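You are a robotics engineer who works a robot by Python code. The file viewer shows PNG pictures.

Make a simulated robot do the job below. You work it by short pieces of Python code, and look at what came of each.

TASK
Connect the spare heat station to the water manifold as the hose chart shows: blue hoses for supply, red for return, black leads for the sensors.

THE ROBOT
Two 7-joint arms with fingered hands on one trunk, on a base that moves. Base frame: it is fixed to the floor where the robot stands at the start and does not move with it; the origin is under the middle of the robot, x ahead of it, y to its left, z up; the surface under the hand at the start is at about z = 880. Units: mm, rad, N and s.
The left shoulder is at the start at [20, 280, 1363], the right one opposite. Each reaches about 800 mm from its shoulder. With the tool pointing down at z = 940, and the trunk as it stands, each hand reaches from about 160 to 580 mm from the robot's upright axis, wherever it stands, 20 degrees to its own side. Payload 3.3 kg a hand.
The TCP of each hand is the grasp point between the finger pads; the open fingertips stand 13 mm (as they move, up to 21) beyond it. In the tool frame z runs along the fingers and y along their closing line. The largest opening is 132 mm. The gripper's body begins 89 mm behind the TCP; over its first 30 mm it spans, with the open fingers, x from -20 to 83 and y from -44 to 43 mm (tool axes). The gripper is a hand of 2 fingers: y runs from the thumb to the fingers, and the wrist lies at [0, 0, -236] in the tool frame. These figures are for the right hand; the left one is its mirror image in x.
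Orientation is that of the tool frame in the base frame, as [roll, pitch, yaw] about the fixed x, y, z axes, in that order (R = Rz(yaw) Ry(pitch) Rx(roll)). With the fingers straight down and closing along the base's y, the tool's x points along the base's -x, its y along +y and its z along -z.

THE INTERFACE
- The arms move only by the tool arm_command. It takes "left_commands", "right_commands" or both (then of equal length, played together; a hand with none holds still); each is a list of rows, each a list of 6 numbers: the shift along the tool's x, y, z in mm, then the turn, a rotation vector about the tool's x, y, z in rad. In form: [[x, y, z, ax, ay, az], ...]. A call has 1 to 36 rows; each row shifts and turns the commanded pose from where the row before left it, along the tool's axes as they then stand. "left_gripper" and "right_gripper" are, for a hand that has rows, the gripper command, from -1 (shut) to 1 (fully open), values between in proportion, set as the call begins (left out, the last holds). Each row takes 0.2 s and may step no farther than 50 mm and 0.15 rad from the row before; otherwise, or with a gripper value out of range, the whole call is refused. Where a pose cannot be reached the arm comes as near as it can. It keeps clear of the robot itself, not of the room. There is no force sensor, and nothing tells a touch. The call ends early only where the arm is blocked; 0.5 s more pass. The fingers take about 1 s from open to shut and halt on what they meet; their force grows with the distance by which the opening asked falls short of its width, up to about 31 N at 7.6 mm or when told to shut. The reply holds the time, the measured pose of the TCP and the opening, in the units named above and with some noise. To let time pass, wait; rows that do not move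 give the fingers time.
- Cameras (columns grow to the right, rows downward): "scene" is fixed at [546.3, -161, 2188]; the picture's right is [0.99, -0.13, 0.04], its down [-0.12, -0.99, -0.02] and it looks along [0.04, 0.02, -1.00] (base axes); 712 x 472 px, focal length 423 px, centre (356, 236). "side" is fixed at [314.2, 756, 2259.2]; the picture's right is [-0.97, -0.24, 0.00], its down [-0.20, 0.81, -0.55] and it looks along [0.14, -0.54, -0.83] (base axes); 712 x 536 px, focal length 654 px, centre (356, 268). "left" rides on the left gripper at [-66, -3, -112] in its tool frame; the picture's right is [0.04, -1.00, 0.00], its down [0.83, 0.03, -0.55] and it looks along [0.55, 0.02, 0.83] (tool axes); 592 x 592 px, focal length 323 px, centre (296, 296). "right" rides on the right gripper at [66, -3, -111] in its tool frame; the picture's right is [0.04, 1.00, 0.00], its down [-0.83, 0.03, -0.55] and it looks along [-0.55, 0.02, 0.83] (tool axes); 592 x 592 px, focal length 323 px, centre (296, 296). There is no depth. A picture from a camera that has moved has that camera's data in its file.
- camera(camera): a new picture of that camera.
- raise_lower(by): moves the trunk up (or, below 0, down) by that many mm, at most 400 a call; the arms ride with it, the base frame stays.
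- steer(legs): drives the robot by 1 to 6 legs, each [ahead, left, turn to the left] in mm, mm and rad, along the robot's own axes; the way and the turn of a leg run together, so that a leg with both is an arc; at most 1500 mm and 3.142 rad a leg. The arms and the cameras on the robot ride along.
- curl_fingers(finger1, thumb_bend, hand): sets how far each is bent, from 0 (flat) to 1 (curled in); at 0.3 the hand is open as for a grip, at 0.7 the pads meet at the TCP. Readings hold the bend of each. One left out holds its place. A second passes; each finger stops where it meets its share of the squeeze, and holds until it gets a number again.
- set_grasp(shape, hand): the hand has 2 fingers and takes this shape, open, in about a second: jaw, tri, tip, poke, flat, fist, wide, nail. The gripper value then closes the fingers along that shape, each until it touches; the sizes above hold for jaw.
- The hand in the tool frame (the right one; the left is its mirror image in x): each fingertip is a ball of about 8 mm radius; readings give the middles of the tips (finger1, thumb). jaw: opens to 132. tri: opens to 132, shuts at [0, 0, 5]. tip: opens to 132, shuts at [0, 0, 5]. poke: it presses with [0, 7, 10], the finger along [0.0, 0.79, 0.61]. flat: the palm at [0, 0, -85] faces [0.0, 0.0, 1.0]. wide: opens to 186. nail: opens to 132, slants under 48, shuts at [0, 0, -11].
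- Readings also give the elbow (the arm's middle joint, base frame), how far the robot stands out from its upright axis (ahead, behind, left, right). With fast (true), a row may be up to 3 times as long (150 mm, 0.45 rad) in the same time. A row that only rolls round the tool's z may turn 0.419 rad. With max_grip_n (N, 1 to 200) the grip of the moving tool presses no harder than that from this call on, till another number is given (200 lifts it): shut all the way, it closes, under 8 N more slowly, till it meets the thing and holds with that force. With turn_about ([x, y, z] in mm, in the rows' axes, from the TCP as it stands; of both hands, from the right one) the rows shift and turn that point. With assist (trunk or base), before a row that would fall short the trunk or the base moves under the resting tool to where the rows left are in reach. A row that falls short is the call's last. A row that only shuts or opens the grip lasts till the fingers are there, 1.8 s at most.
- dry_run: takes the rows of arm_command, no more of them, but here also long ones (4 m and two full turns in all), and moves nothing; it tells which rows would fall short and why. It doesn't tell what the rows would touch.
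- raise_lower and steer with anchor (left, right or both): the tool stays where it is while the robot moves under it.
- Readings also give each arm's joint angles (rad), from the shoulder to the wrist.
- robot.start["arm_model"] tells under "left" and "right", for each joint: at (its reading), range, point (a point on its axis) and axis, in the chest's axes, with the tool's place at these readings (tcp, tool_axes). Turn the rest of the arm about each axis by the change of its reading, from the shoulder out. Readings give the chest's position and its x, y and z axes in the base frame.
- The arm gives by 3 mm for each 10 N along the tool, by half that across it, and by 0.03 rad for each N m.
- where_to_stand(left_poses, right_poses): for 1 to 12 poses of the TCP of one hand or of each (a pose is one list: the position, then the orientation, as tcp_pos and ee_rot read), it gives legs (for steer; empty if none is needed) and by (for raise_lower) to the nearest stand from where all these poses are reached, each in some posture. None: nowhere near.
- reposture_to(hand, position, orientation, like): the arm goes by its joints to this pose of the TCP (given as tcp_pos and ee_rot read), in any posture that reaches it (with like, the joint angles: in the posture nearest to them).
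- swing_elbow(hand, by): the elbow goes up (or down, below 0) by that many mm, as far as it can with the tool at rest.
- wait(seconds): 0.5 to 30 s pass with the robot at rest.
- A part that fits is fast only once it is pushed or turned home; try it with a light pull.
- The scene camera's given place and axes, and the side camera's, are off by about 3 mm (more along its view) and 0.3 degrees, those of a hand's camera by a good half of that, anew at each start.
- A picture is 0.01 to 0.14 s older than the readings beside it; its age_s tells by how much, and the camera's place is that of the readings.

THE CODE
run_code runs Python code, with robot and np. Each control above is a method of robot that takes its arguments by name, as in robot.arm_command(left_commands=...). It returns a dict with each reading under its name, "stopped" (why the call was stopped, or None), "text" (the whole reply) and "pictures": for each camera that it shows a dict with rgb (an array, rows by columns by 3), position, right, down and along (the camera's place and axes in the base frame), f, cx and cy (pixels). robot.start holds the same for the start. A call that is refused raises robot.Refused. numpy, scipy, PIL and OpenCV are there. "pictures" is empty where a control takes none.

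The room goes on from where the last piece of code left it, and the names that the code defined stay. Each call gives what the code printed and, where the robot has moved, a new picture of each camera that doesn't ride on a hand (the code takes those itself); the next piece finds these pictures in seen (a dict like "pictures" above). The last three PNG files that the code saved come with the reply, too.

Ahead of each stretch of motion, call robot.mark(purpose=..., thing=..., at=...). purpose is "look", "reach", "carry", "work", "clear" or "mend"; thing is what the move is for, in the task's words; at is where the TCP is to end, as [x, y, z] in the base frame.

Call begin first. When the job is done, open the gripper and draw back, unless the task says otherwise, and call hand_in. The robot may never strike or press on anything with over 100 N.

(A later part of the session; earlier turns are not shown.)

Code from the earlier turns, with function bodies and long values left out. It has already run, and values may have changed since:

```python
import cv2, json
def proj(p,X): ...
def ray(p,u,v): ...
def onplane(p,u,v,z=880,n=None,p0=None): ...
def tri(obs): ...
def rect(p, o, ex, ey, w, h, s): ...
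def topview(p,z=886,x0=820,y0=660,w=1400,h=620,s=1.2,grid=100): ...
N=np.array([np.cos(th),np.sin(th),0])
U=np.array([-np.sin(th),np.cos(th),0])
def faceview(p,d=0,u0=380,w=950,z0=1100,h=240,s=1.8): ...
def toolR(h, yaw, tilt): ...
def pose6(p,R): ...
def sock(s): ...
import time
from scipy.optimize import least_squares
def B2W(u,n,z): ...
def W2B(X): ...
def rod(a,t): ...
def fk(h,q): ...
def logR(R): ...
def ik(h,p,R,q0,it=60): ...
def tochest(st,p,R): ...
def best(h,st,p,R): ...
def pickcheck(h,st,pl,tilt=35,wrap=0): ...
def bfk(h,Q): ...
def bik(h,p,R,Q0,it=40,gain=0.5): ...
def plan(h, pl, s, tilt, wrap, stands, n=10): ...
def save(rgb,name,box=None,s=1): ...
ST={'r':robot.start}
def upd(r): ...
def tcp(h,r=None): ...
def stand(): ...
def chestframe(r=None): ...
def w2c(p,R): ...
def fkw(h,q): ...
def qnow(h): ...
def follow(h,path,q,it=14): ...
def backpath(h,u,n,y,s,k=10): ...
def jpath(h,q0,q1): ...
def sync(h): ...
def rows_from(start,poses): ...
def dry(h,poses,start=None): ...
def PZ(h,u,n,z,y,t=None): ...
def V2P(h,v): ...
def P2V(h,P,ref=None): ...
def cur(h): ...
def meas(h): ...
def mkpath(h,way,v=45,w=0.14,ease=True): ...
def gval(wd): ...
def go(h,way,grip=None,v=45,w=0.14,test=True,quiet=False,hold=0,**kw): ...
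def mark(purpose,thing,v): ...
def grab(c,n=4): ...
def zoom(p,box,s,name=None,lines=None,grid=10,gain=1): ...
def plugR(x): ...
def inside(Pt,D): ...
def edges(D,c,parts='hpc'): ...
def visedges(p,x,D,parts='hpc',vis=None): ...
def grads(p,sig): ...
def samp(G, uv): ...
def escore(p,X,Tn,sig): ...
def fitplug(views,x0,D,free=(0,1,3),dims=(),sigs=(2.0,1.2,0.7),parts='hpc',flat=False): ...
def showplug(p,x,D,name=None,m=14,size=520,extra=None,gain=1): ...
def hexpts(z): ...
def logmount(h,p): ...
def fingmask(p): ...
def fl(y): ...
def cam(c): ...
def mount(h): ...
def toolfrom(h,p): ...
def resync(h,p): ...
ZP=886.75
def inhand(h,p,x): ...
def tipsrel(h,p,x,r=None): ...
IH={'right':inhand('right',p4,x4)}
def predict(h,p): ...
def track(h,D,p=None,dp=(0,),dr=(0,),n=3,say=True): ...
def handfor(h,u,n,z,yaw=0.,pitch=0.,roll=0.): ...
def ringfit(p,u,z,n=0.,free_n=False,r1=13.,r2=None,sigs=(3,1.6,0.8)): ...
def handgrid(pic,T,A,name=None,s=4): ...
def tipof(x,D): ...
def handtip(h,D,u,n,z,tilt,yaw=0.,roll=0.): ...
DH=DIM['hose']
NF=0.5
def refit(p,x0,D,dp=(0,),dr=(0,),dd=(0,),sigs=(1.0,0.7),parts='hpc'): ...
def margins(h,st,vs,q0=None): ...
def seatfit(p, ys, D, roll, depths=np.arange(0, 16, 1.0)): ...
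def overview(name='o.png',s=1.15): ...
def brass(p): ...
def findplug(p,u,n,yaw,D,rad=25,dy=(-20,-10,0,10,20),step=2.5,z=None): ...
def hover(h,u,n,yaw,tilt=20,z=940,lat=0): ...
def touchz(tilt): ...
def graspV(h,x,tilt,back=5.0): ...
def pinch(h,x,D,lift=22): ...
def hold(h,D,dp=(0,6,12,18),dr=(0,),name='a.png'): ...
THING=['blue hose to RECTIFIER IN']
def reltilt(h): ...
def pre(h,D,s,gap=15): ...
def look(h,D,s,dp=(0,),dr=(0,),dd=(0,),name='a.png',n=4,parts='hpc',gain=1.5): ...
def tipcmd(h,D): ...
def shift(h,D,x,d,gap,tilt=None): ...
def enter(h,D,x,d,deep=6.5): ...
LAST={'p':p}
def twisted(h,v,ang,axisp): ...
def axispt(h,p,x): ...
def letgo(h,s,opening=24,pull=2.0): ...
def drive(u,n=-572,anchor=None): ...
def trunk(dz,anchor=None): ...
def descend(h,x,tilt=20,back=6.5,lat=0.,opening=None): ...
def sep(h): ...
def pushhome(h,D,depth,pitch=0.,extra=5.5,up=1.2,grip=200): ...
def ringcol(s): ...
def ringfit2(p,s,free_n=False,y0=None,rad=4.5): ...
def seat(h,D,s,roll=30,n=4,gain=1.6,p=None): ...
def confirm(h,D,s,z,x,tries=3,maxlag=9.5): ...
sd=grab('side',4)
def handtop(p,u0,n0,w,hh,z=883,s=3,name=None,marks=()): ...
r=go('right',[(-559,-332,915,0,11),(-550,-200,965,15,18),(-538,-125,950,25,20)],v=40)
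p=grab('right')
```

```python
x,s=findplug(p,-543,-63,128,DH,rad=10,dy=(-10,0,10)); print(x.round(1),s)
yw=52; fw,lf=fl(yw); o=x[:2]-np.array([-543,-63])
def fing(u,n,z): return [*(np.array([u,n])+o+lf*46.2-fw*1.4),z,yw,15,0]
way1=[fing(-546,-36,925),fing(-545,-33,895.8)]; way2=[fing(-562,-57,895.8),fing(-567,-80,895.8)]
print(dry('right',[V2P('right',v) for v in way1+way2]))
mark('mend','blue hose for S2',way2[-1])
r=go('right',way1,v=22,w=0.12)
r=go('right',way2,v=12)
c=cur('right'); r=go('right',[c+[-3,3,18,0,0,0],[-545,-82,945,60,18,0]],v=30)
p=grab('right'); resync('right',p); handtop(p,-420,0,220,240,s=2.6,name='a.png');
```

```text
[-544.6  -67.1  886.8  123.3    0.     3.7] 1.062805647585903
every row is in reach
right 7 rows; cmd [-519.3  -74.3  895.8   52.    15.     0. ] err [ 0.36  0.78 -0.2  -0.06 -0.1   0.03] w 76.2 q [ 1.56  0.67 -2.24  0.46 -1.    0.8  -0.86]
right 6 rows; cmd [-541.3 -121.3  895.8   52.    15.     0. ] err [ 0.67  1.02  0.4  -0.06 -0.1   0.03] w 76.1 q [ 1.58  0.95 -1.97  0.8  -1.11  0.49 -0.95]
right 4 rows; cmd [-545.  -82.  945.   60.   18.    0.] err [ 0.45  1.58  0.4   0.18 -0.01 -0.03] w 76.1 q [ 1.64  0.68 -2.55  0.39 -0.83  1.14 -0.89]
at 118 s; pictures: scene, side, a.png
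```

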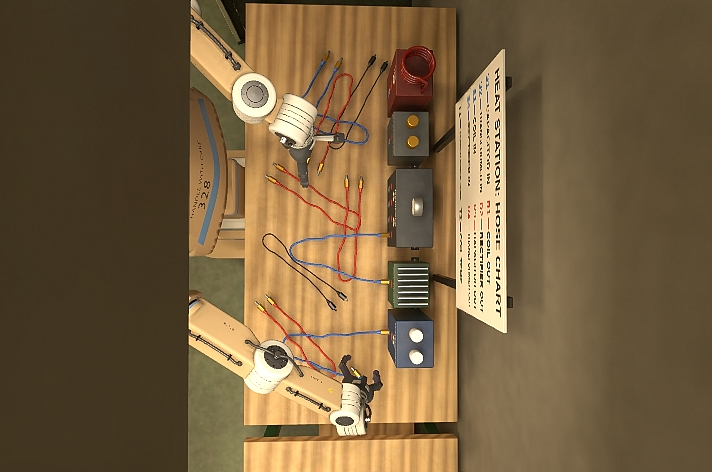

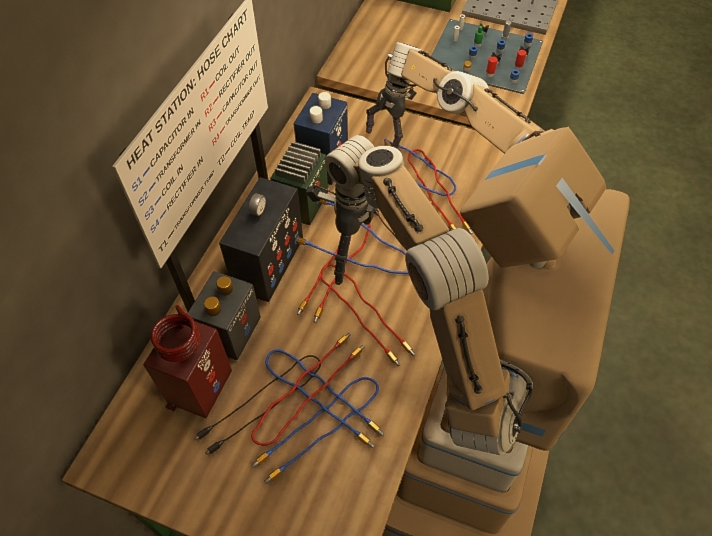

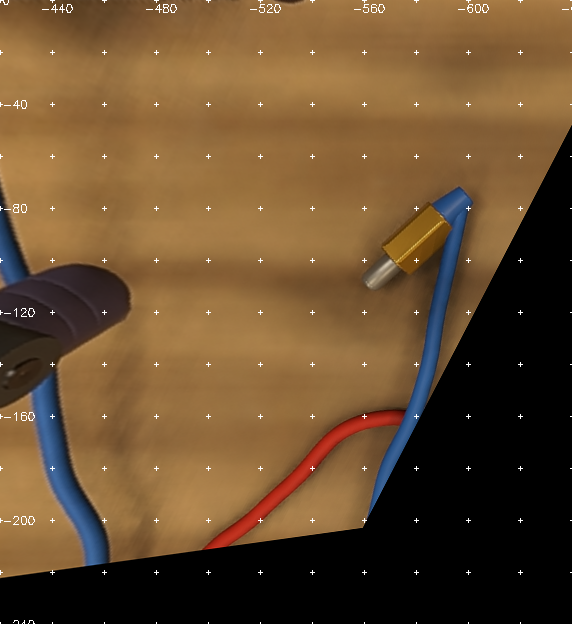

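```python
mark('mend','blue hose for S2',(-600,-85,930))
drive(-108)
p=grab('right'); resync('right',p)
x,s=findplug(p,-580,-90,135,DH,rad=12,dy=(-10,0,10)); print(x.round(1),s)
fwp,lfp=fl(x[3]); kink=x[:2]-fwp*24.5; print('kink',kink.round(1))
yw=55; fw,lf=fl(yw)
def arcpt(a,z,rr=44,gap=12.5):
    f,l=fl(a); q=kink+f*rr+l*gap
    return [*(q-lf*46.3-fw*1.4),z,yw,15,0]
print(np.array(arcpt(x[3],0,gap=14.5)[:2])+lf*46.3)
handtop(p,-500,0,160,200,s=3.5,name='a.png',marks=[np.array(arcpt(x[3],0,gap=14.5)[:2])+lf*46.3+fw*1.4]);
```

```text
stand [-109.15 -570.95 -103.8     0.01]
[-582.3  -92.2  886.8  131.6    0.     4.4] 0.995841934764041
kink [-600.6  -75.9]
[-578.49866235 -116.74970551]
at 120 s; pictures: scene, side, a.png
```

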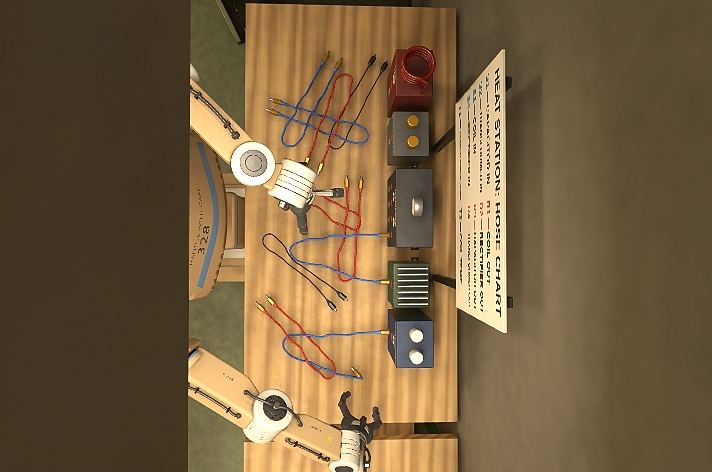

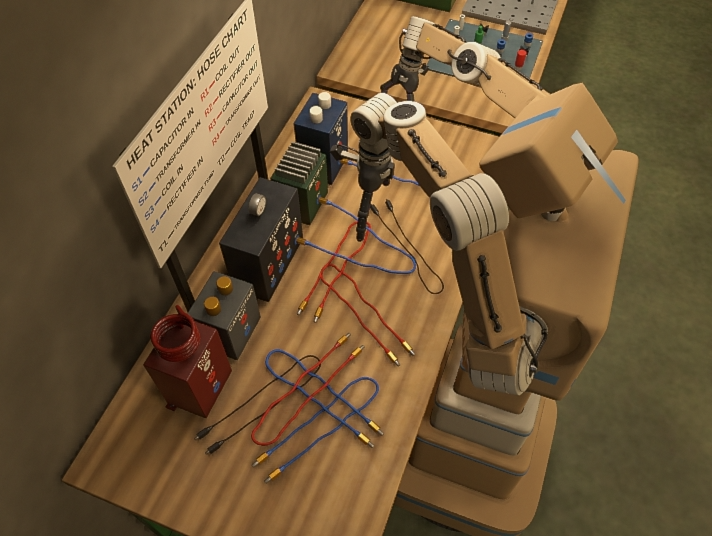

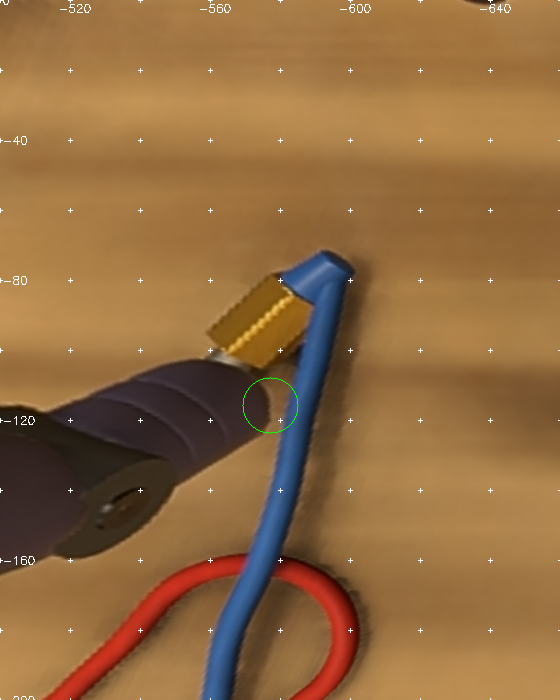

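```python
way1=[arcpt(x[3],925,rr=47.5,gap=14),arcpt(x[3],895.8,rr=47.5,gap=14)]
way2=[arcpt(a,895.8,rr=44,gap=12) for a in(118,100,80,62,50)]
print(dry('right',[V2P('right',v) for v in way1+way2]))
r=go('right',way1,v=25,w=0.12)
r=go('right',way2,v=12)
c=cur('right'); f,l=fl(50); cc=kink+f*24.5
r=go('right',[c+[3,-4,16,0,0,0],hover('right',cc[0],cc[1],50,z=935)],v=30)
p=grab('right'); resync('right',p)
x,s=findplug(p,cc[0],cc[1],55,DH,rad=20,dy=(-20,-10,0,10,20,30)); print(x.round(1),s)
save(np.hstack([showplug(p,x,DH,size=560,m=60),handtop(p,-500,0,160,200,s=2.8)]),'a.png')
```

```text
right hand would fall short: row 7 (row 7: joint 3 at its end (1 is at the shoulder); short by 12.0 mm and 0.0 rad; another posture of the arm reaches the last pose; with assist the robot looks for a place from which the rows are in reach)
right 5 rows; cmd [-602.1  -80.8  895.8   55.    15.     0. ] err [ 0.03 -1.9   0.   -0.1   0.01  0.14] w 76.2 q [ 1.55  0.75 -2.03  0.64 -1.09  0.58 -0.93]
DRY: right hand would fall short: row 6, 7 (row 6: joint 3 at its end (1 is at the shoulder); short by 8.0 mm and 0.0 rad; another posture of the arm reaches the last pose; with assist the robot looks for a place from which the rows are in reach)
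Traceback (most recent call last):
  File "code70", line 6, in <module>
    r=go('right',way2,v=12)
  File "code14", line 32, in go
    if not t.startswith('every'): print('DRY:',t); raise RuntimeError('not in reach')
                                                   ^^^^^^^^^^^^^^^^^^^^^^^^^^^^^^^^^^
RuntimeError: not in reach
at 121 s; pictures: scene, side
```

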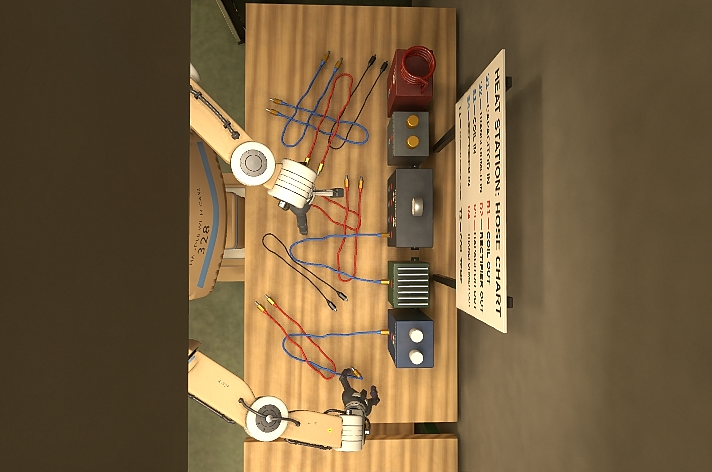

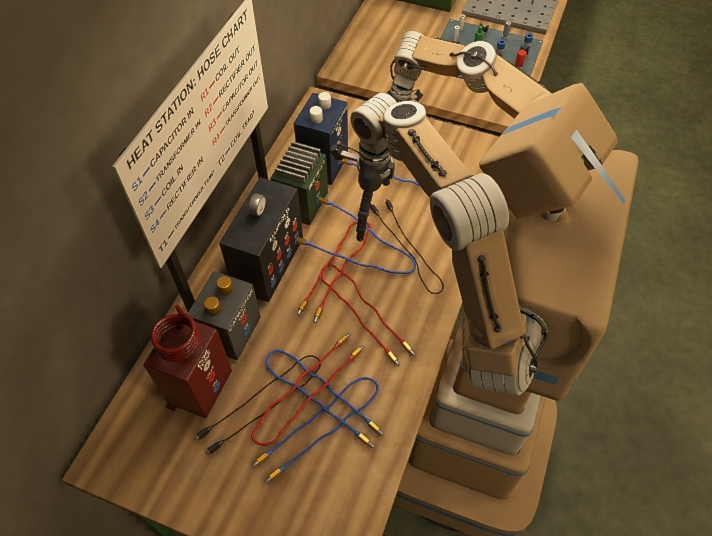

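```python
def arc2(a,yw,t,z=895.6,rr=44,gap=12):
    f,l=fl(a); q=kink+f*rr+l*gap; fw,lf=fl(yw)
    return [*(q-lf*46.3-fw*5.2*np.sin(np.radians(t))),z,yw,t,0]
way2=[arc2(118,50,16),arc2(100,43,18),arc2(80,36,19),arc2(62,30,20),arc2(48,26,21)]
r=go('right',way2,v=12)
c=cur('right'); f,l=fl(48); cc=kink+f*24.5
r=go('right',[c+[3,-4,16,0,0,0],hover('right',cc[0],cc[1],45,z=935)],v=30)
p=grab('right'); resync('right',p)
x,s=findplug(p,cc[0],cc[1],55,DH,rad=20,dy=(-20,-10,0,10,20,30)); print(x.round(1),s)
save(np.hstack([showplug(p,x,DH,size=560,m=60),handtop(p,-500,0,160,200,s=2.8)]),'a.png')
```

```text
right 6 rows; cmd [-602.3  -36.7  895.6   26.    21.     0. ] err [ 0.28 -1.3  -0.9  -0.2   0.08 -0.03] w 76.2 q [ 1.45  0.83 -1.69  0.74 -1.02  0.27 -0.45]
right 5 rows; cmd [-581.   -58.1  935.    45.    20.     0. ] err [ 0.05 -1.46  1.4  -0.02  0.28  0.09] w 76.2 q [ 1.58  0.86 -1.77  0.81 -1.16  0.39 -0.74]
[-587.3  -64.2  886.8   50.8    0.    -3.6] 0.7881864344882646
at 124 s; pictures: scene, side, a.png
```

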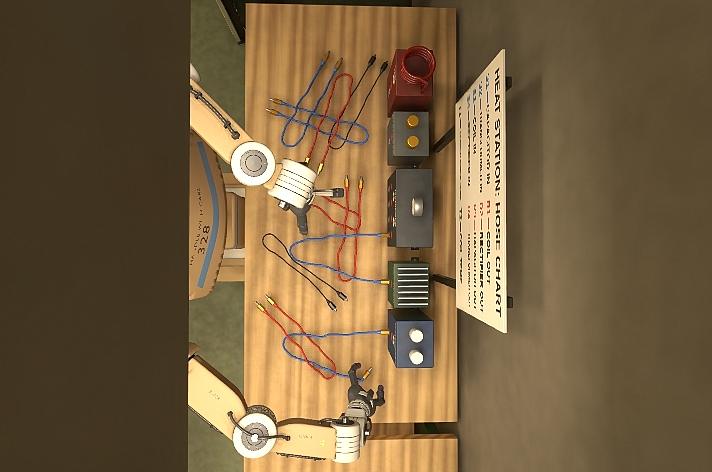

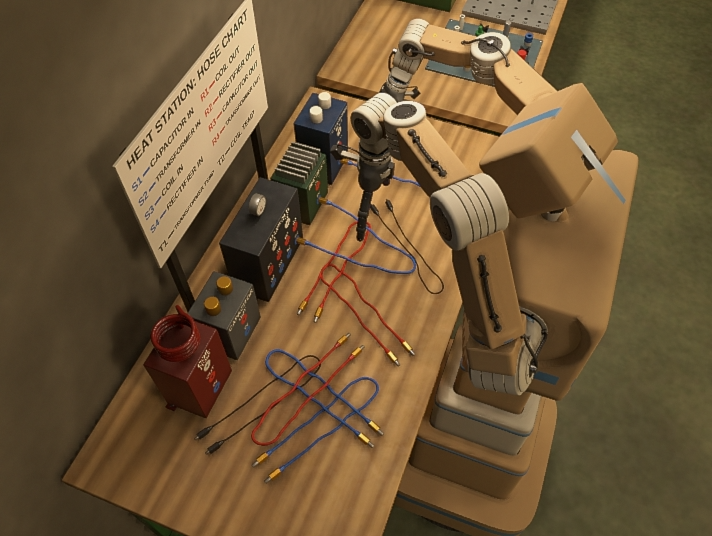

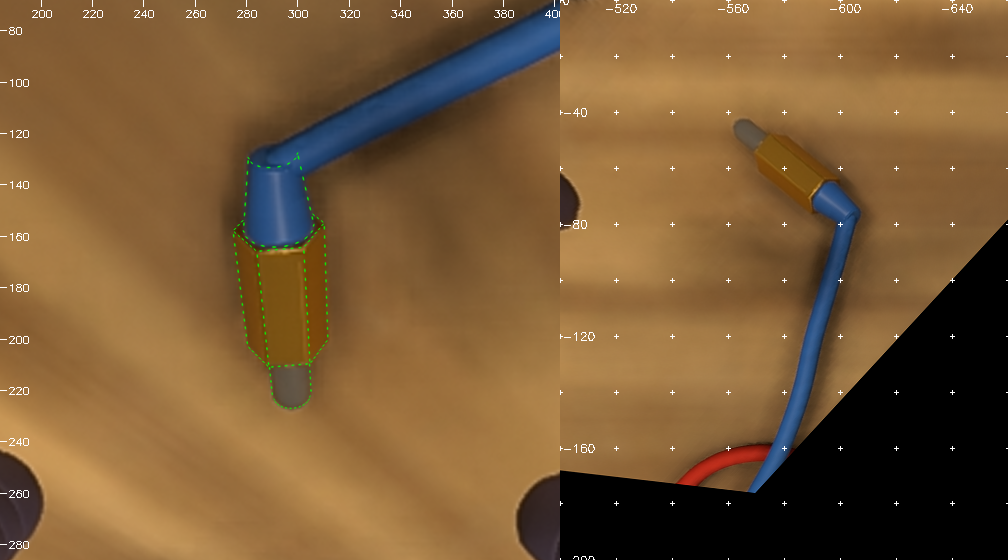

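```python
THING[0]='blue hose for S2'
r=descend('right',x,back=6.0,opening=26)
p1=fingmask(grab('right',3)); x1,_,s=fitplug([p1],x,DH,sigs=(2,1.2,.7)); print(x1.round(1),round(s,2),tipsrel('right',p1,x1),r['right_fingertips']); im0=showplug(p1,x1,DH,size=480,m=20,gain=1.3)
THING[0]='blue hose to S2'
t=np.mean(tipsrel('right',p1,x1),0); assert abs(t[1])<4 and -9<t[0]<0
p,x,im=pinch('right',x1,DH)
save(np.hstack([im0,im]),'a.png')
```

```text
right 4 rows; cmd [-588.7  -66.   878.4   50.8   20.     0. ] err [-0.71  0.1  -1.32  0.04 -0.46  0.19] w 24.7 q [ 1.46  0.73 -1.91  0.56 -1.03  0.58 -0.9 ]
[-591.9  -63.8  886.8   51.4    0.    -3.6] 0.65 [[-4.4, 17.6, 4.1], [-4.8, -15.0, 2.9]] [[-0.4, 14.6, -14.6], [0.1, -18.0, -13.6]]
right 4 rows; cmd [-588.7  -66.   900.4   50.8   20.     0. ] err [ 0.73  1.13 -2.12  0.   -0.46  0.09] w 0.7 q [ 1.51  0.77 -1.88  0.63 -1.09  0.53 -0.9 ]
sep 30.3 15.5
held: plug [-596.2  -75.6  910.1   65.2  -10.8   -7.7] score 0.63 rel tilt 30.3 rel yaw 14.2 tips [ 8.5 -5.9  0.4]
at 129 s; pictures: scene, side, a.png
```

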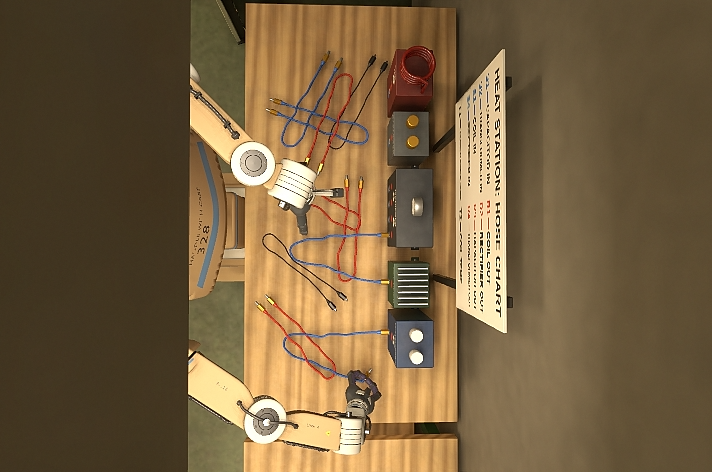

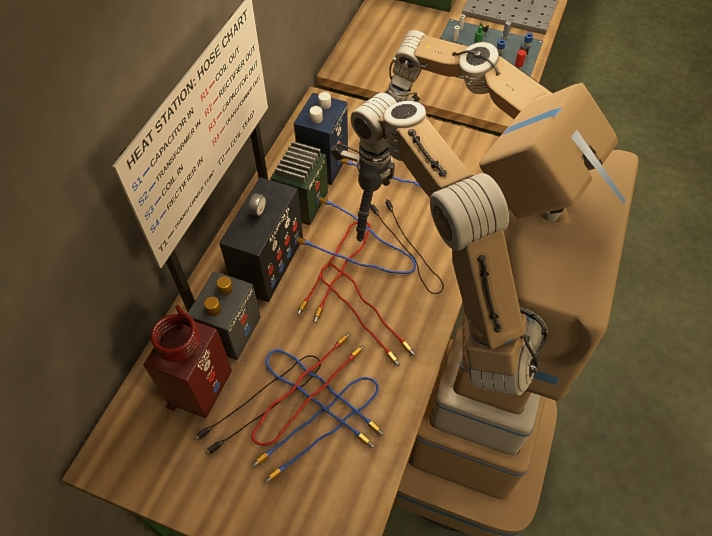

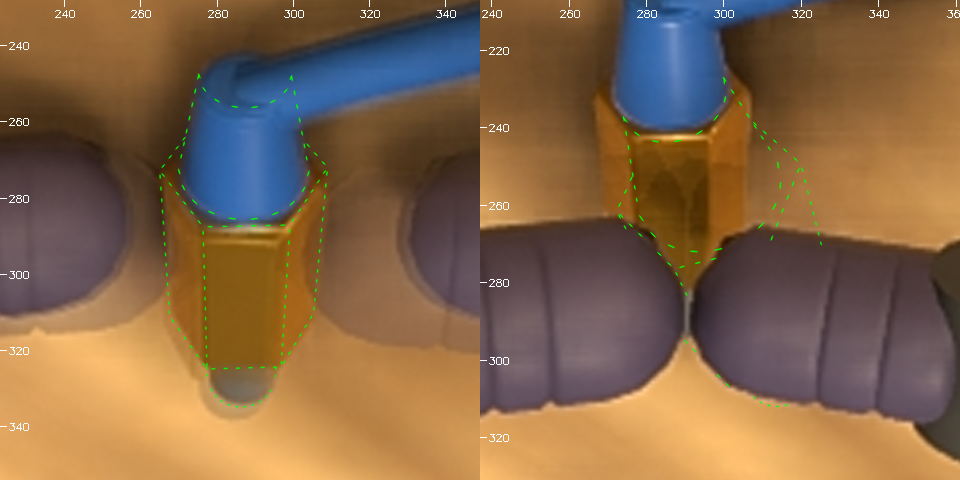

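```python
mark('mend','blue hose for S2',graspV('right',x1,20))
r=go('right',[cur('right')+[0,0,6,0,0,0]],grip=gval(26),hold=2); print(r['right_fingertips'])
p=fingmask(grab('right')); resync('right',p)
x,s=findplug(p,-589,-65,51,DH,rad=8,dy=(-6,0,6)); print(x.round(1),s)
def descend(h,x,tilt=20,back=6.0,lat=0.,opening=None,dz=0.):
    g=graspV(h,x,tilt,back); g[:2]+=fl(x[3])[1]*lat; g[2]+=dz; mid=g.copy(); mid[2]=g[2]+min(22,(cur(h)[2]-g[2])/2)
    mark('reach',THING[0],g)
    return go(h,[mid,g],v=22,w=0.12,grip=None if opening is None else gval(opening))
def atplug(h,x,D):
    cam(h); p1=fingmask(grab(h,3)); x1,_,s=fitplug([p1],x,D,sigs=(2,1.2,.7)); x2,_,s2=fitplug([p1],x1,D,free=(0,1,2,3,5),sigs=(1.,.7))
    t=np.mean(tipsrel(h,p1,x1),0); print('at plug',x1.round(1),round(s,2),'tips',t.round(1),'(free',np.mean(tipsrel(h,p1,x2),0).round(1),') z',meas(h)[2].round(1),ST['r'][h+'_fingertips'])
    return x1,t,showplug(p1,x1,D,size=420,m=20,gain=1.3)
def pinch(h,x,D,lift=20,force=5):
    g=cur(h); z6=[[0.]*6]
    r=upd(robot.arm_command(**{h+'_commands':z6*2,h+'_gripper':-1},max_grip_n=force)); s0=sep(h); ss=[round(s0,1)]
    for i in range(2):
        if s0<29.0 and all(abs(t[2]+11)<1.6 for t in r[h+'_fingertips']): break
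        r=upd(robot.arm_command(**{h+'_commands':z6*2})); s0=sep(h); ss.append(round(s0,1))
    p0=fingmask(grab(h,1)); IH[h]=inhand(h,p0,x)
    g[2]+=lift; mark('carry',THING[0],g)
    r=go(h,[g],v=9,quiet=True); print('sep',ss,round(sep(h),1))
    return hold(h,D)
THING[0]='blue hose for S2'
r=descend('right',x)
x1,t,im0=atplug('right',x,DH); assert abs(t[1])<4 and -9<t[0]<0
THING[0]='blue hose to S2'
p,x,im=pinch('right',x1,DH)
save(np.hstack([im0,cv2.resize(im,(420,420))]),'a.png')
```

```text
right 3 rows; cmd [-588.7  -66.   906.4   50.8   20.     0. ] err [-0.77  1.21 -1.72  0.04 -0.46  0.19] w 23.8 q [ 1.53  0.77 -1.88  0.64 -1.11  0.53 -0.9 ]
[[-0.4, 21.0, -10.1], [0.5, -21.4, -12.1]]
[-589.1  -63.5  886.8   53.3    0.     2.1] 0.7768230063791012
right 2 rows; cmd [-590.6  -65.3  878.4   53.3   20.     0. ] err [-0.13  0.64 -0.72 -0.29  0.28  0.19] w 24.6 q [ 1.46  0.69 -2.    0.48 -1.    0.7  -0.92]
at plug [-590.1  -61.7  886.8   53.3    0.     2.1] 0.76 tips [-6.2  0.2  3.8] (free [-4.1  0.2  2.2] ) z 877.7 [[0.1, 20.4, -11.5], [0.4, -21.9, -11.7]]
sep [29.5, 28.2] 27.7
held: plug [-595.4  -63.5  901.4   51.2  -17.8    0.2] score 1.0 rel tilt 38.0 rel yaw -1.7 tips [-4.2  0.3  5.6]
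at 133 s; pictures: scene, side, a.png
```

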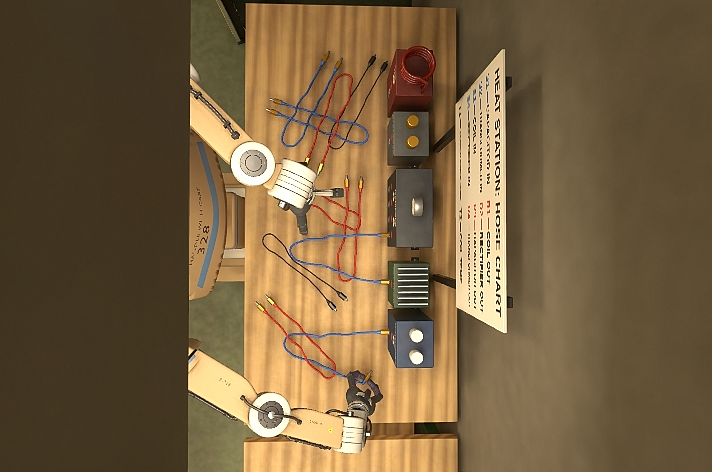

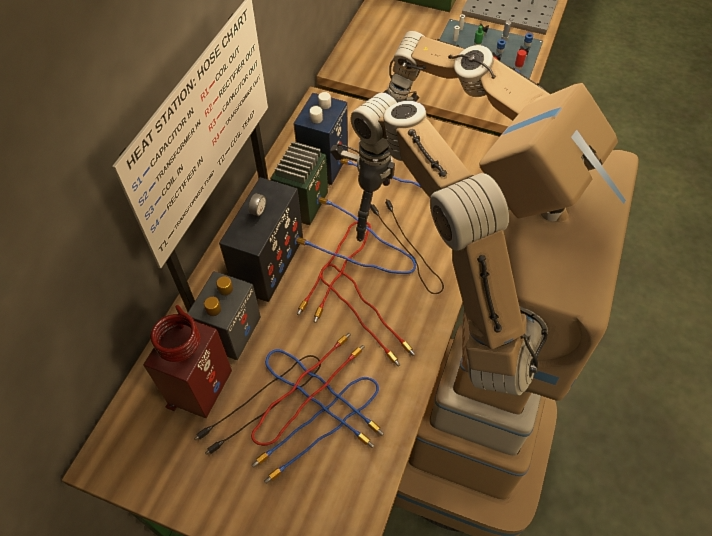

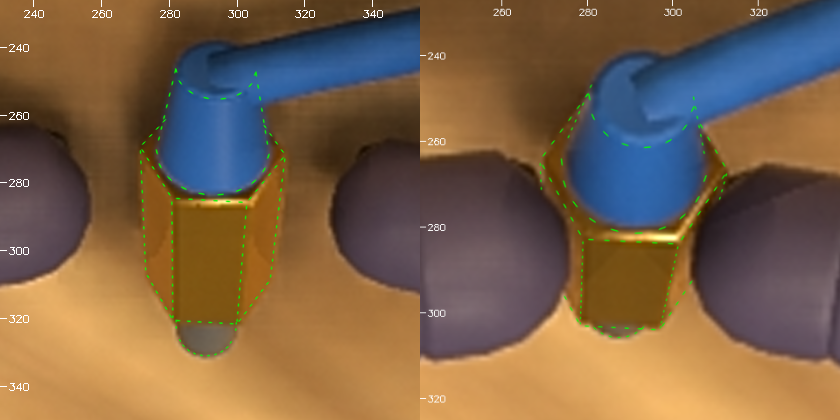

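```python
resync('right',p); v=cur('right')
mark('carry','blue hose to S2',(-66,-60,920))
r=go('right',[(v[0]+5,v[1]-15,935,45,22),(-520,-150,1040,20,24),(-410,-170,1060,0,25)],v=30,w=0.11,grip=-1,max_grip_n=18); print(sep('right'))
assert sep('right')>20
drive(85); print(sep('right'),meas('right').round(1))
p,x,im=hold('right',DH,dp=(0,10,20,30,40),dr=(0,25))
overview();
```

```text
right 12 rows; cmd [-410. -170. 1060.    0.   25.    0.] err [ 2.63 -1.81  0.9   0.37  0.44  0.02] w 7.5 q [ 2.14  0.88 -1.88  2.32 -1.35 -0.1   1.42]
24.9
stand [  87.29 -570.91 -101.5     0.01]
24.9 [-212.6 -170.9 1059.6    0.6   25.2   -0.2]
held: plug [-212.1 -164.1 1061.     3.6    0.2    0.7] score 0.79 rel tilt 25.2 rel yaw 3.1 tips [-12.4  -0.2   9.4]
at 138 s; pictures: scene, side, a.png, o.png
```

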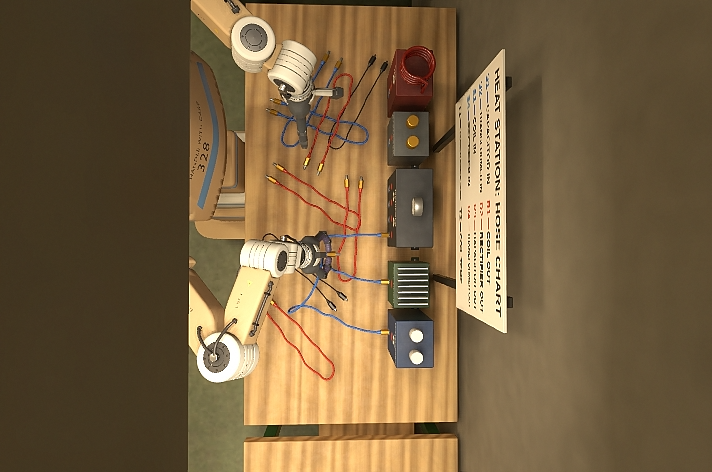

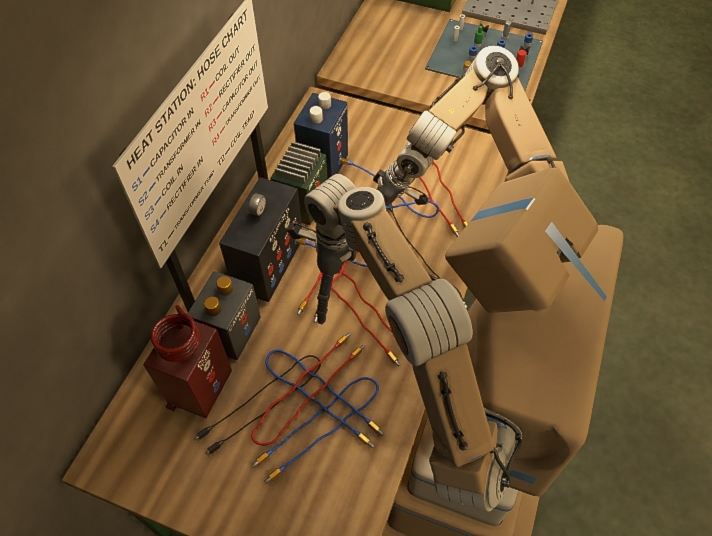

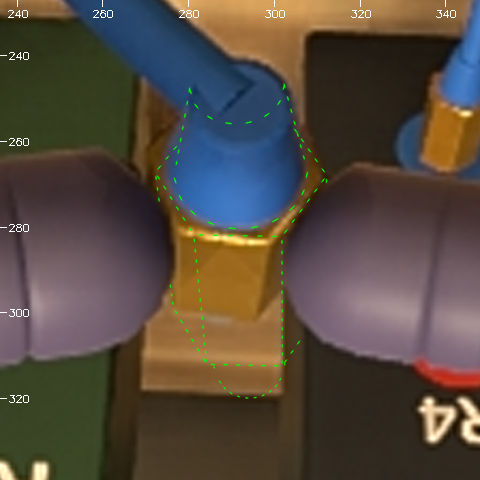

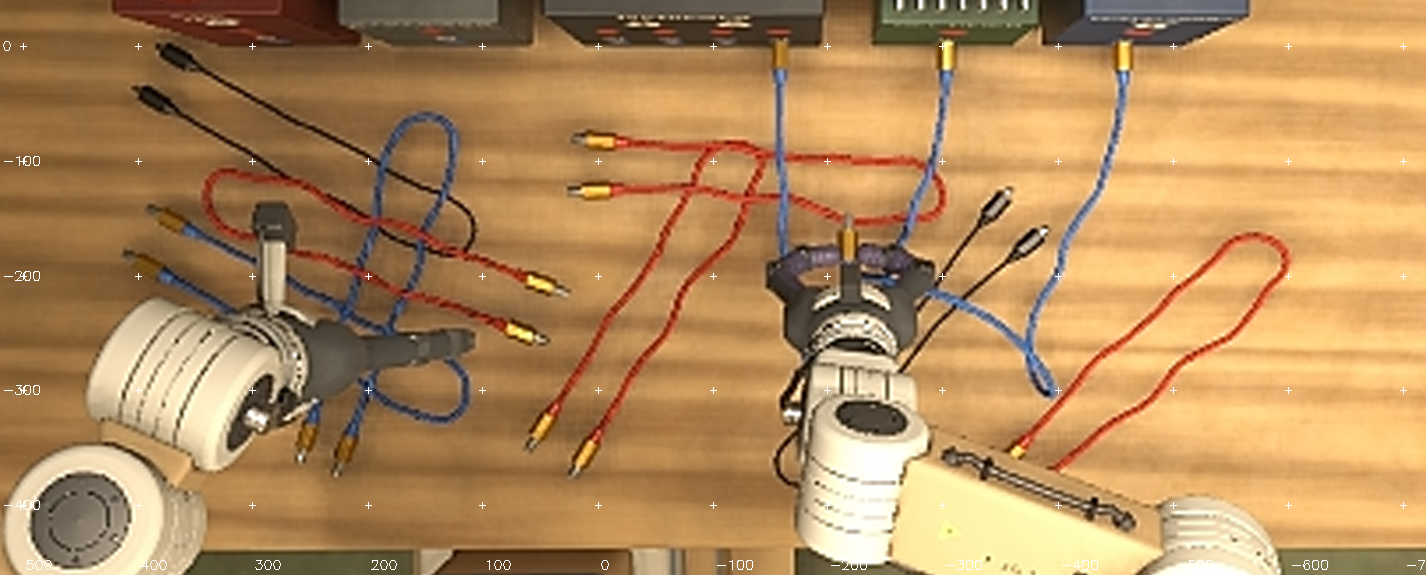

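```python
def handsearch(h,p,D,tilts=range(-10,56,6),As=(-9,-6,-3,0,3),Hs=(2,5,8,10.5),rolls=(-15,0,15,30),top=7,parts='hpc',yaws=(0,)):
    T,A=toolfrom(h,p); tv=P2V(h,(T,A)); tm=T+A@np.mean(ST['r'][h+'_fingertips'],0); res=[]
    for rt in tilts:
      for ro in rolls:
       for yw in yaws:
        x=np.array([0,0,0,tv[3]+yw,tv[4]-rt,ro+tv[5]]); R=plugR(np.r_[x[:5],0]); x[:3]=W2B(tm-R@[-3,0.7*(1 if h=='right' else 1),6]); X,Tn,v=visedges(p,x,D,parts)
        for a in As:
          for hh in Hs:
            dX=-R@[a+3,0,hh-6]; res.append((escore(p,X+dX,Tn,1.8),np.r_[W2B(B2W(*x[:3])+dX),x[3:]]))
    res.sort(key=lambda a:-a[0]); out=[]
    for s,x in res[:top]:
        x,_,s=fitplug([p],x,D,free=(0,1,2,3,4),sigs=(1.5,),parts=parts); x,_,s=fitplug([p],x,D,free=(0,1,2,3,4,5),sigs=(1.0,0.7),parts=parts); out.append((s,x))
    out.sort(key=lambda a:-a[0]); return out
def hold(h,D,name='a.png',p=None,**kw):
    p=p or fingmask(grab(h,3)); out=handsearch(h,p,D,**kw); s,x=out[0]; x[5]=(x[5]+30)%60-30; IH[h]=inhand(h,p,x); tv=P2V(h,toolfrom(h,p))
    print('held: plug',x.round(1),'score',[round(float(o[0]),2) for o in out[:3]],'rel tilt',[round(float(tv[4]-o[1][4]),1) for o in out[:3]],'rel yaw',round(x[3]-tv[3],1),'tips',np.mean(tipsrel(h,p,x),0).round(1))
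    im=showplug(p,x,D,size=420,m=20,gain=1.3)
    if name: save(im,name)
    return p,x,im
t0=time.time(); p,x,im=hold('right',DH); print(time.time()-t0)
```

```text
held: plug [-213.6 -172.1 1062.5   -0.5  -16.     7.7] score [0.89, 0.87, 0.87] rel tilt [41.3, 41.8, 41.8] rel yaw -1.0 tips [-6.4  0.5  6.4]
9.544605493545532
at 138 s; pictures: a.png
```

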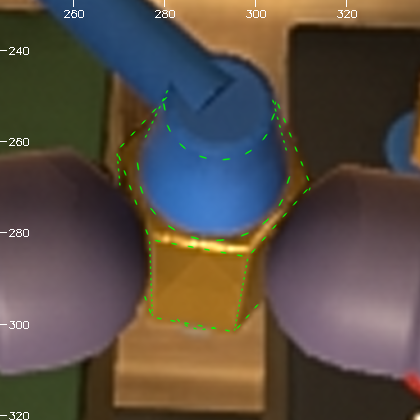

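```python
def look(h,D,s,wide=False,name='a.png',n=4,parts='hpc',gain=1.5,dd=(-1.5,0,1.5)):
    cam(h); p=fingmask(grab(h,n)); x0=predict(h,p); tv=P2V(h,toolfrom(h,p))
    res=refit(p,x0,D,(0,),(0,),dd,parts=parts)
    if wide: rt=tv[4]-x0[4]; res+=handsearch(h,p,D,tilts=np.arange(max(-12,rt-24),rt+13,6),parts=parts,top=5); res.sort(key=lambda a:-a[0])
    s_,x=res[0]; x[5]=(x[5]+30)%60-30; IH[h]=inhand(h,p,x)
    ys,sc,X=ringfit2(p,s,rad=6); y2,sc2,_=ringfit2(p,s,free_n=True,y0=ys,rad=0.1)
    hole=(np.array([ys[0],ys[2],ys[1]])+np.array([y2[0],y2[2],y2[1]]))/2 if abs(y2[2]-NF)<3 else np.array([ys[0],ys[2],ys[1]])
    d=tipof(x,D)-hole; LAST['p']=p
    print('score %.2f tip-hole'%s_,d.round(1),'yaw %.1f pitch %.1f roll %.0f rel %.1f'%(x[3],x[4],x[5],tv[4]-x[4]),'tips',np.mean(tipsrel(h,p,x),0).round(1),'ring',ys[:2].round(1),round(y2[2],1),round(sc,2),'hand',tv.round(1))
    im=showplug(p,x,D,size=420,m=30,extra=[(X,(255,255,0))],gain=gain)
    if name: save(im,name)
    return p,x,d,im
resync('right',p)
g=pre('right',DH,'S2'); print(g.round(1))
mark('carry','blue hose to S2',g)
r=go('right',[(-100,-130,975,0,36),g+[0,-18,5,0,0,0],g],v=30,w=0.11); print(sep('right'))
p,x,d,im=look('right',DH,'S2',wide=True)
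save(np.hstack([im,cv2.resize(p['rgb'],(420,420))]),'a.png')
```

```text
[-63.8 -39.5 919.9   0.9  41.3   0. ]
right 11 rows; cmd [-63.8 -39.5 919.9   0.9  41.3   0. ] err [ 1.62  0.88 -0.54 -0.21 -0.17 -0.33] w 5.2 q [ 1.68  0.23 -2.13  1.68 -0.91 -0.67  1.38]
24.4
score 1.13 tip-hole [  3.2 -15.2  -7. ] yaw 0.9 pitch -15.5 roll -28 rel 56.6 tips [-7.2  1.4  6.2] ring [-67.7 921.1] -8.6 0.56 hand [-62.5 -38.6 920.5   0.8  41.1  -0.3]
at 141 s; pictures: scene, side, a.png
```

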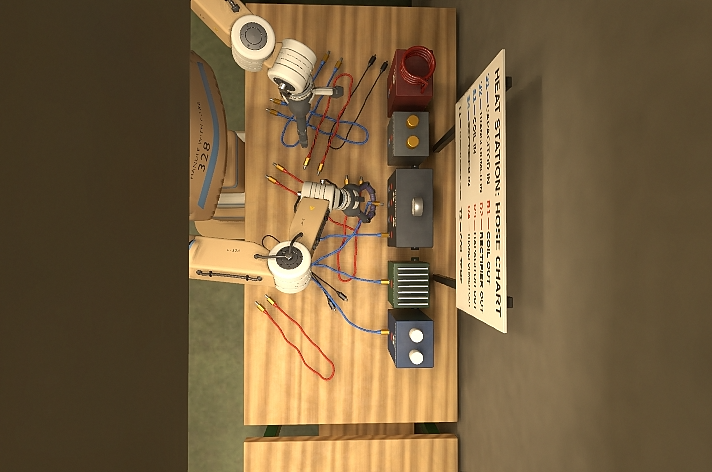

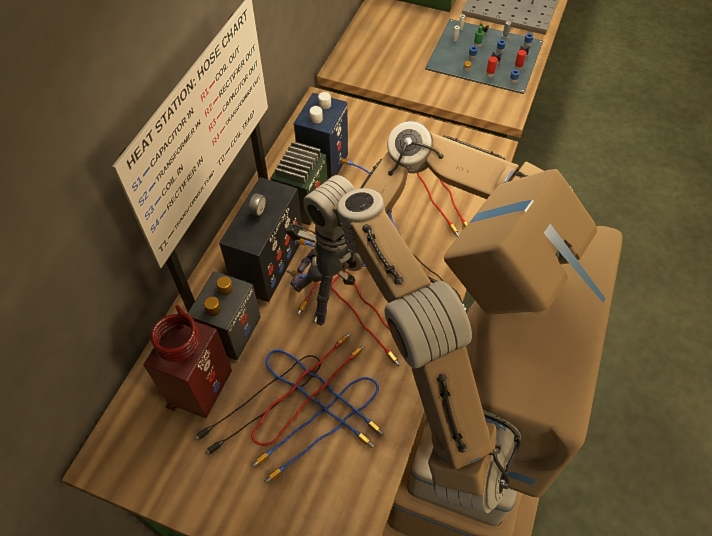

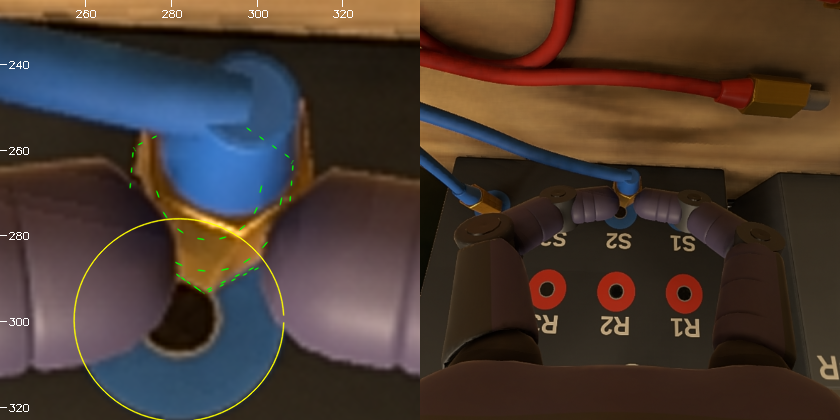

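```python
_edges0=edges
def edges(D,c,parts='hpc'):
    E=_edges0(D,c,parts)
    if 'c' in parts and D.get('kink'):
        a0=np.arctan2(c[2],c[1]); a=a0+np.pi+np.linspace(-1.4,1.4,10); E.append(np.stack([0*a-D['L']/2-D['cl'],D['c1']*np.cos(a),D['c1']*np.sin(a)],1))
    return E
def inside(Pt,D):
    a=Pt[...,0]; r=np.hypot(Pt[...,1],Pt[...,2]); ap=D['R']*0.866-0.15; y=np.abs(Pt[...,1]); z=np.abs(Pt[...,2]); H=D['L']/2
    m=((np.abs(a)<H-0.1)&(z<ap)&(0.866*y+0.5*z<ap))|((a>H-0.2)&(a<H+D['pl']-1)&(r<D['pr']-0.15))|((a<-H+0.2)&(a>-H-D['cl']+0.1)&(r<D['c0']+(D['c1']-D['c0'])*(-H-a)/D['cl']-0.15))
    return m if D.get('kink') else m|((a<-H)&(a>-H-D['cl']-25)&(r<D['c1']-1.2))
DK=dict(DH,kink=True)
def pnp(p,x0,M,px,prior=None):
    def f(x): 
        e=(proj(p,np.array(M)@plugR(x).T+B2W(*x[:3]))-np.array(px)).ravel()
        return np.r_[e,(x-x0)*[.05,.3,.05,.02,.02,.05]]
    return least_squares(f,x0).x
x0=np.array([-62,-40,919,-6,-4,30.]); a30=np.radians(60)
Vt=[7.8*np.cos(a30),7.8*np.sin(a30)]
x1=pnp(p,x0,[[-12,*Vt],[12,*Vt],[-24.2,0,0]],[(293,279.5),(288.5,293),(298.3,248)]); print(x1.round(1))
res=refit(p,x1,DK,dp=(-2,0,2),dr=(-5,5),dd=(-3,0,3),parts='hc')
for s,x in res[:10:2]: print(round(s,3),x.round(1),np.mean(tipsrel('right',p,x),0).round(1),tipof(x,DK).round(1))
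x=res[0][1]
save(np.hstack([showplug(p,x,DK,size=700,m=14,gain=1.5),zoom(p,(255,230,325,300),10,gain=1.5)]),'a.png')
```

```text
[-63.6 -39.6 918.5  -2.8  -4.3  33.2]
0.85 [-64.6 -40.7 919.4  -5.2  -4.3  15.5] [-5.2  0.6  9.2] [-66.9 -14.8 917.5]
0.85 [-64.6 -40.5 919.4  -5.1  -4.2  15.5] [-5.3  0.6  9.2] [-66.9 -14.7 917.4]
0.831 [-63.9 -33.  916.7  -5.2  -1.9  19.8] [-12.4  -0.8  11.8] [-66.3  -7.1 915.9]
0.83 [-63.9 -33.1 916.8  -5.   -1.8  19.9] [-12.4  -0.7  11.7] [-66.2  -7.2 916. ]
0.826 [-64.  -31.4 916.3  -5.5  -1.5  18.1] [-14.   -0.8  12.3] [-66.5  -5.5 915.6]
at 141 s; pictures: a.png
```

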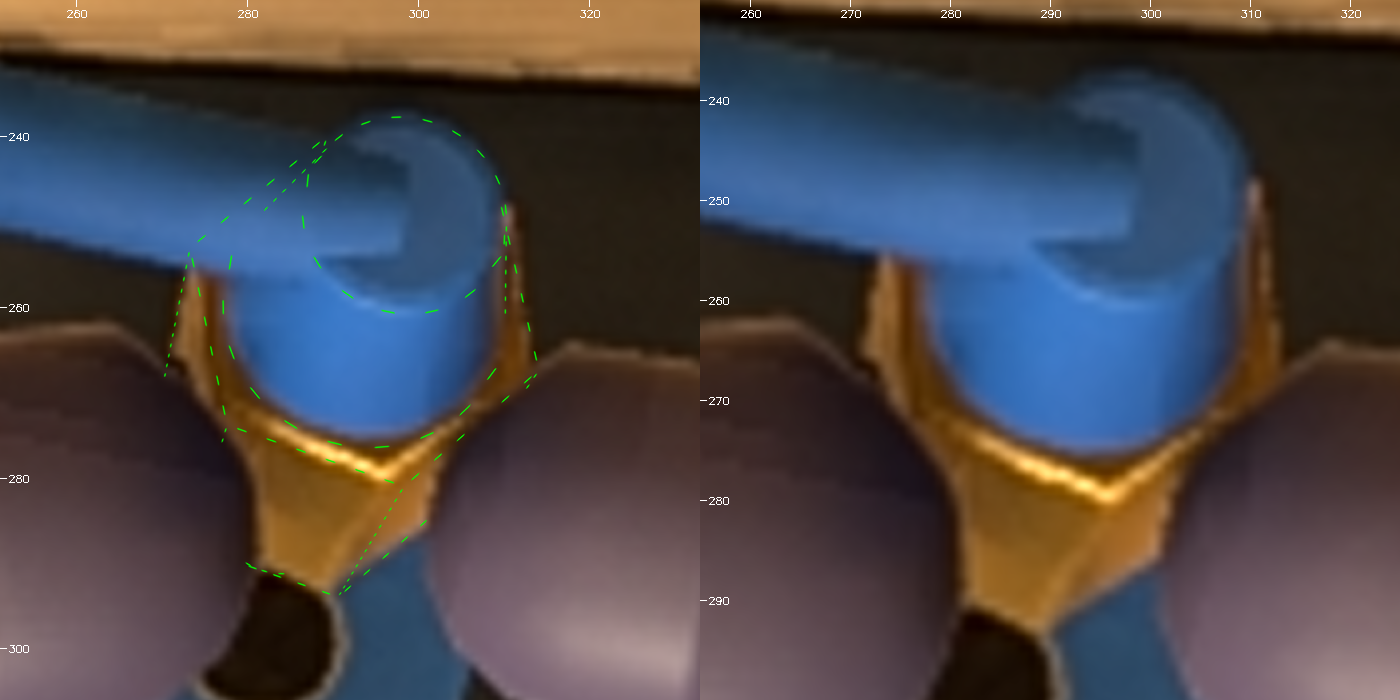

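```python
IH['right']=inhand('right',p,x); LAST['p']=p
d=tipof(x,DK)-np.array([-67.7,NF,921.1])
g=shift('right',DK,x,d,2.0,tilt=43); print(g.round(1))
mark('work','blue hose into S2',g+[0,16,0,0,0,0])
r=go('right',[g+[0,-5,0,0,0,0],g],v=6,w=0.06,hold=1); print(sep('right'))
p,x,d,im=look('right',DK,'S2',parts='hc'); save(np.hstack([im,zoom(p,(255,230,325,314),5,gain=1.5)]),'a.png')
```

```text
[-66.8 -26.6 922.9   6.1  43.    0. ]
right 5 rows; cmd [-66.8 -26.6 922.9   6.1  43.    0. ] err [ 1.32  0.41 -1.16 -0.37 -0.09  0.07] w 5.7 q [ 1.69  0.3  -2.18  1.69 -0.73 -0.67  1.18]
24.4
score 0.84 tip-hole [ 0.5 -0.4 -1.8] yaw 0.1 pitch -2.5 roll 11 rel 45.5 tips [-7.8  0.3 10. ] ring [-67.2 920.5] -25.5 0.51 hand [-64.7 -26.6 921.9   5.9  43.    0.2]
at 142 s; pictures: scene, side, a.png
```

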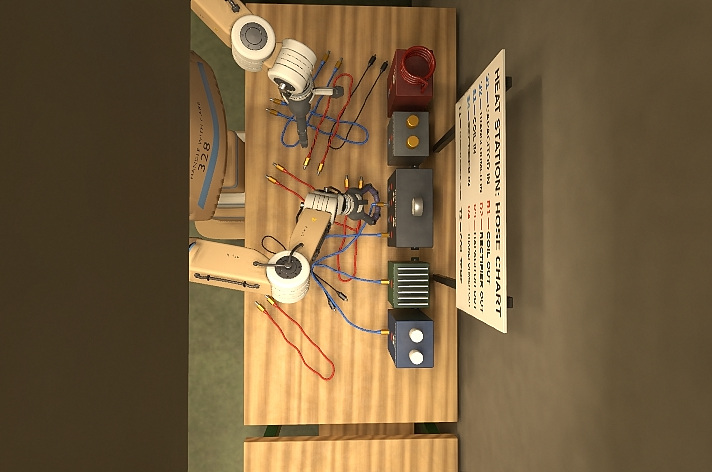

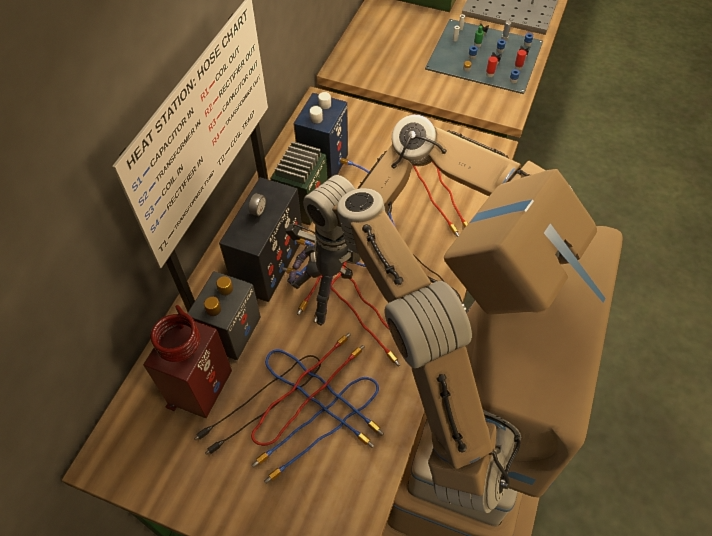

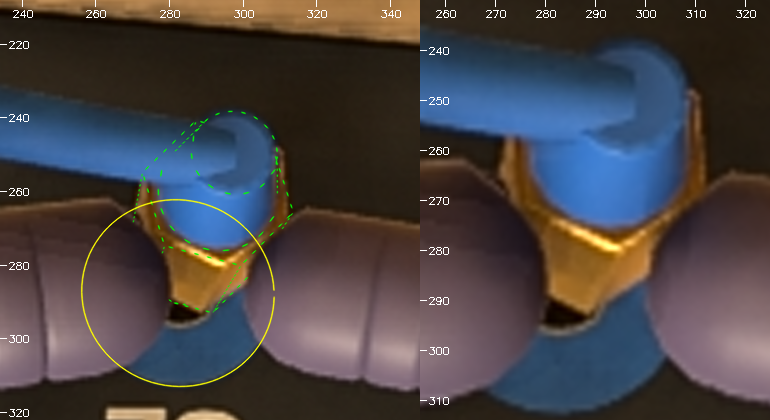

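```python
d=np.array([0.5,-2.2,-1.4])
c=cur('right'); r=go('right',[c+[-0.5,0.5,1.4,0,0,0],c+[-0.5,4.7,1.4,0,0,0],c+[-0.5,8.5,0.8,0,0,0]],v=3); print(sep('right'))
p,x2,z,im1=seat('right',DK,'S2',roll=17); 
p,x,d,im=look('right',DK,'S2',parts='hc')
save(np.hstack([im1,im,zoom(p,(255,230,325,314),5,gain=1.5)]),'a.png')
```

```text
right 5 rows; cmd [-67.3 -18.1 923.7   6.1  43.    0. ] err [ 2.18 -2.8  -0.56 -0.25 -0.09  0.19] w 5.8 q [ 1.69  0.3  -2.17  1.65 -0.72 -0.65  1.16]
24.4
depth 2.9 yaw -0.3 pitch -2.6 roll 4 score 0.85 tips [-4.6  0.4  9.8] ring [-66.7 919.8] 0.41 hand [-64.4 -20.1 922.7   5.9  42.9   0.1]
score 0.84 tip-hole [ 0.5  2.  -0. ] yaw 0.5 pitch -2.9 roll 4 rel 45.8 tips [-3.7  0.3  9.6] ring [-66.8 919.8] -5.0 0.4 hand [-64.4 -20.1 922.7   5.9  42.9   0.1]
at 144 s; pictures: scene, side, a.png
```

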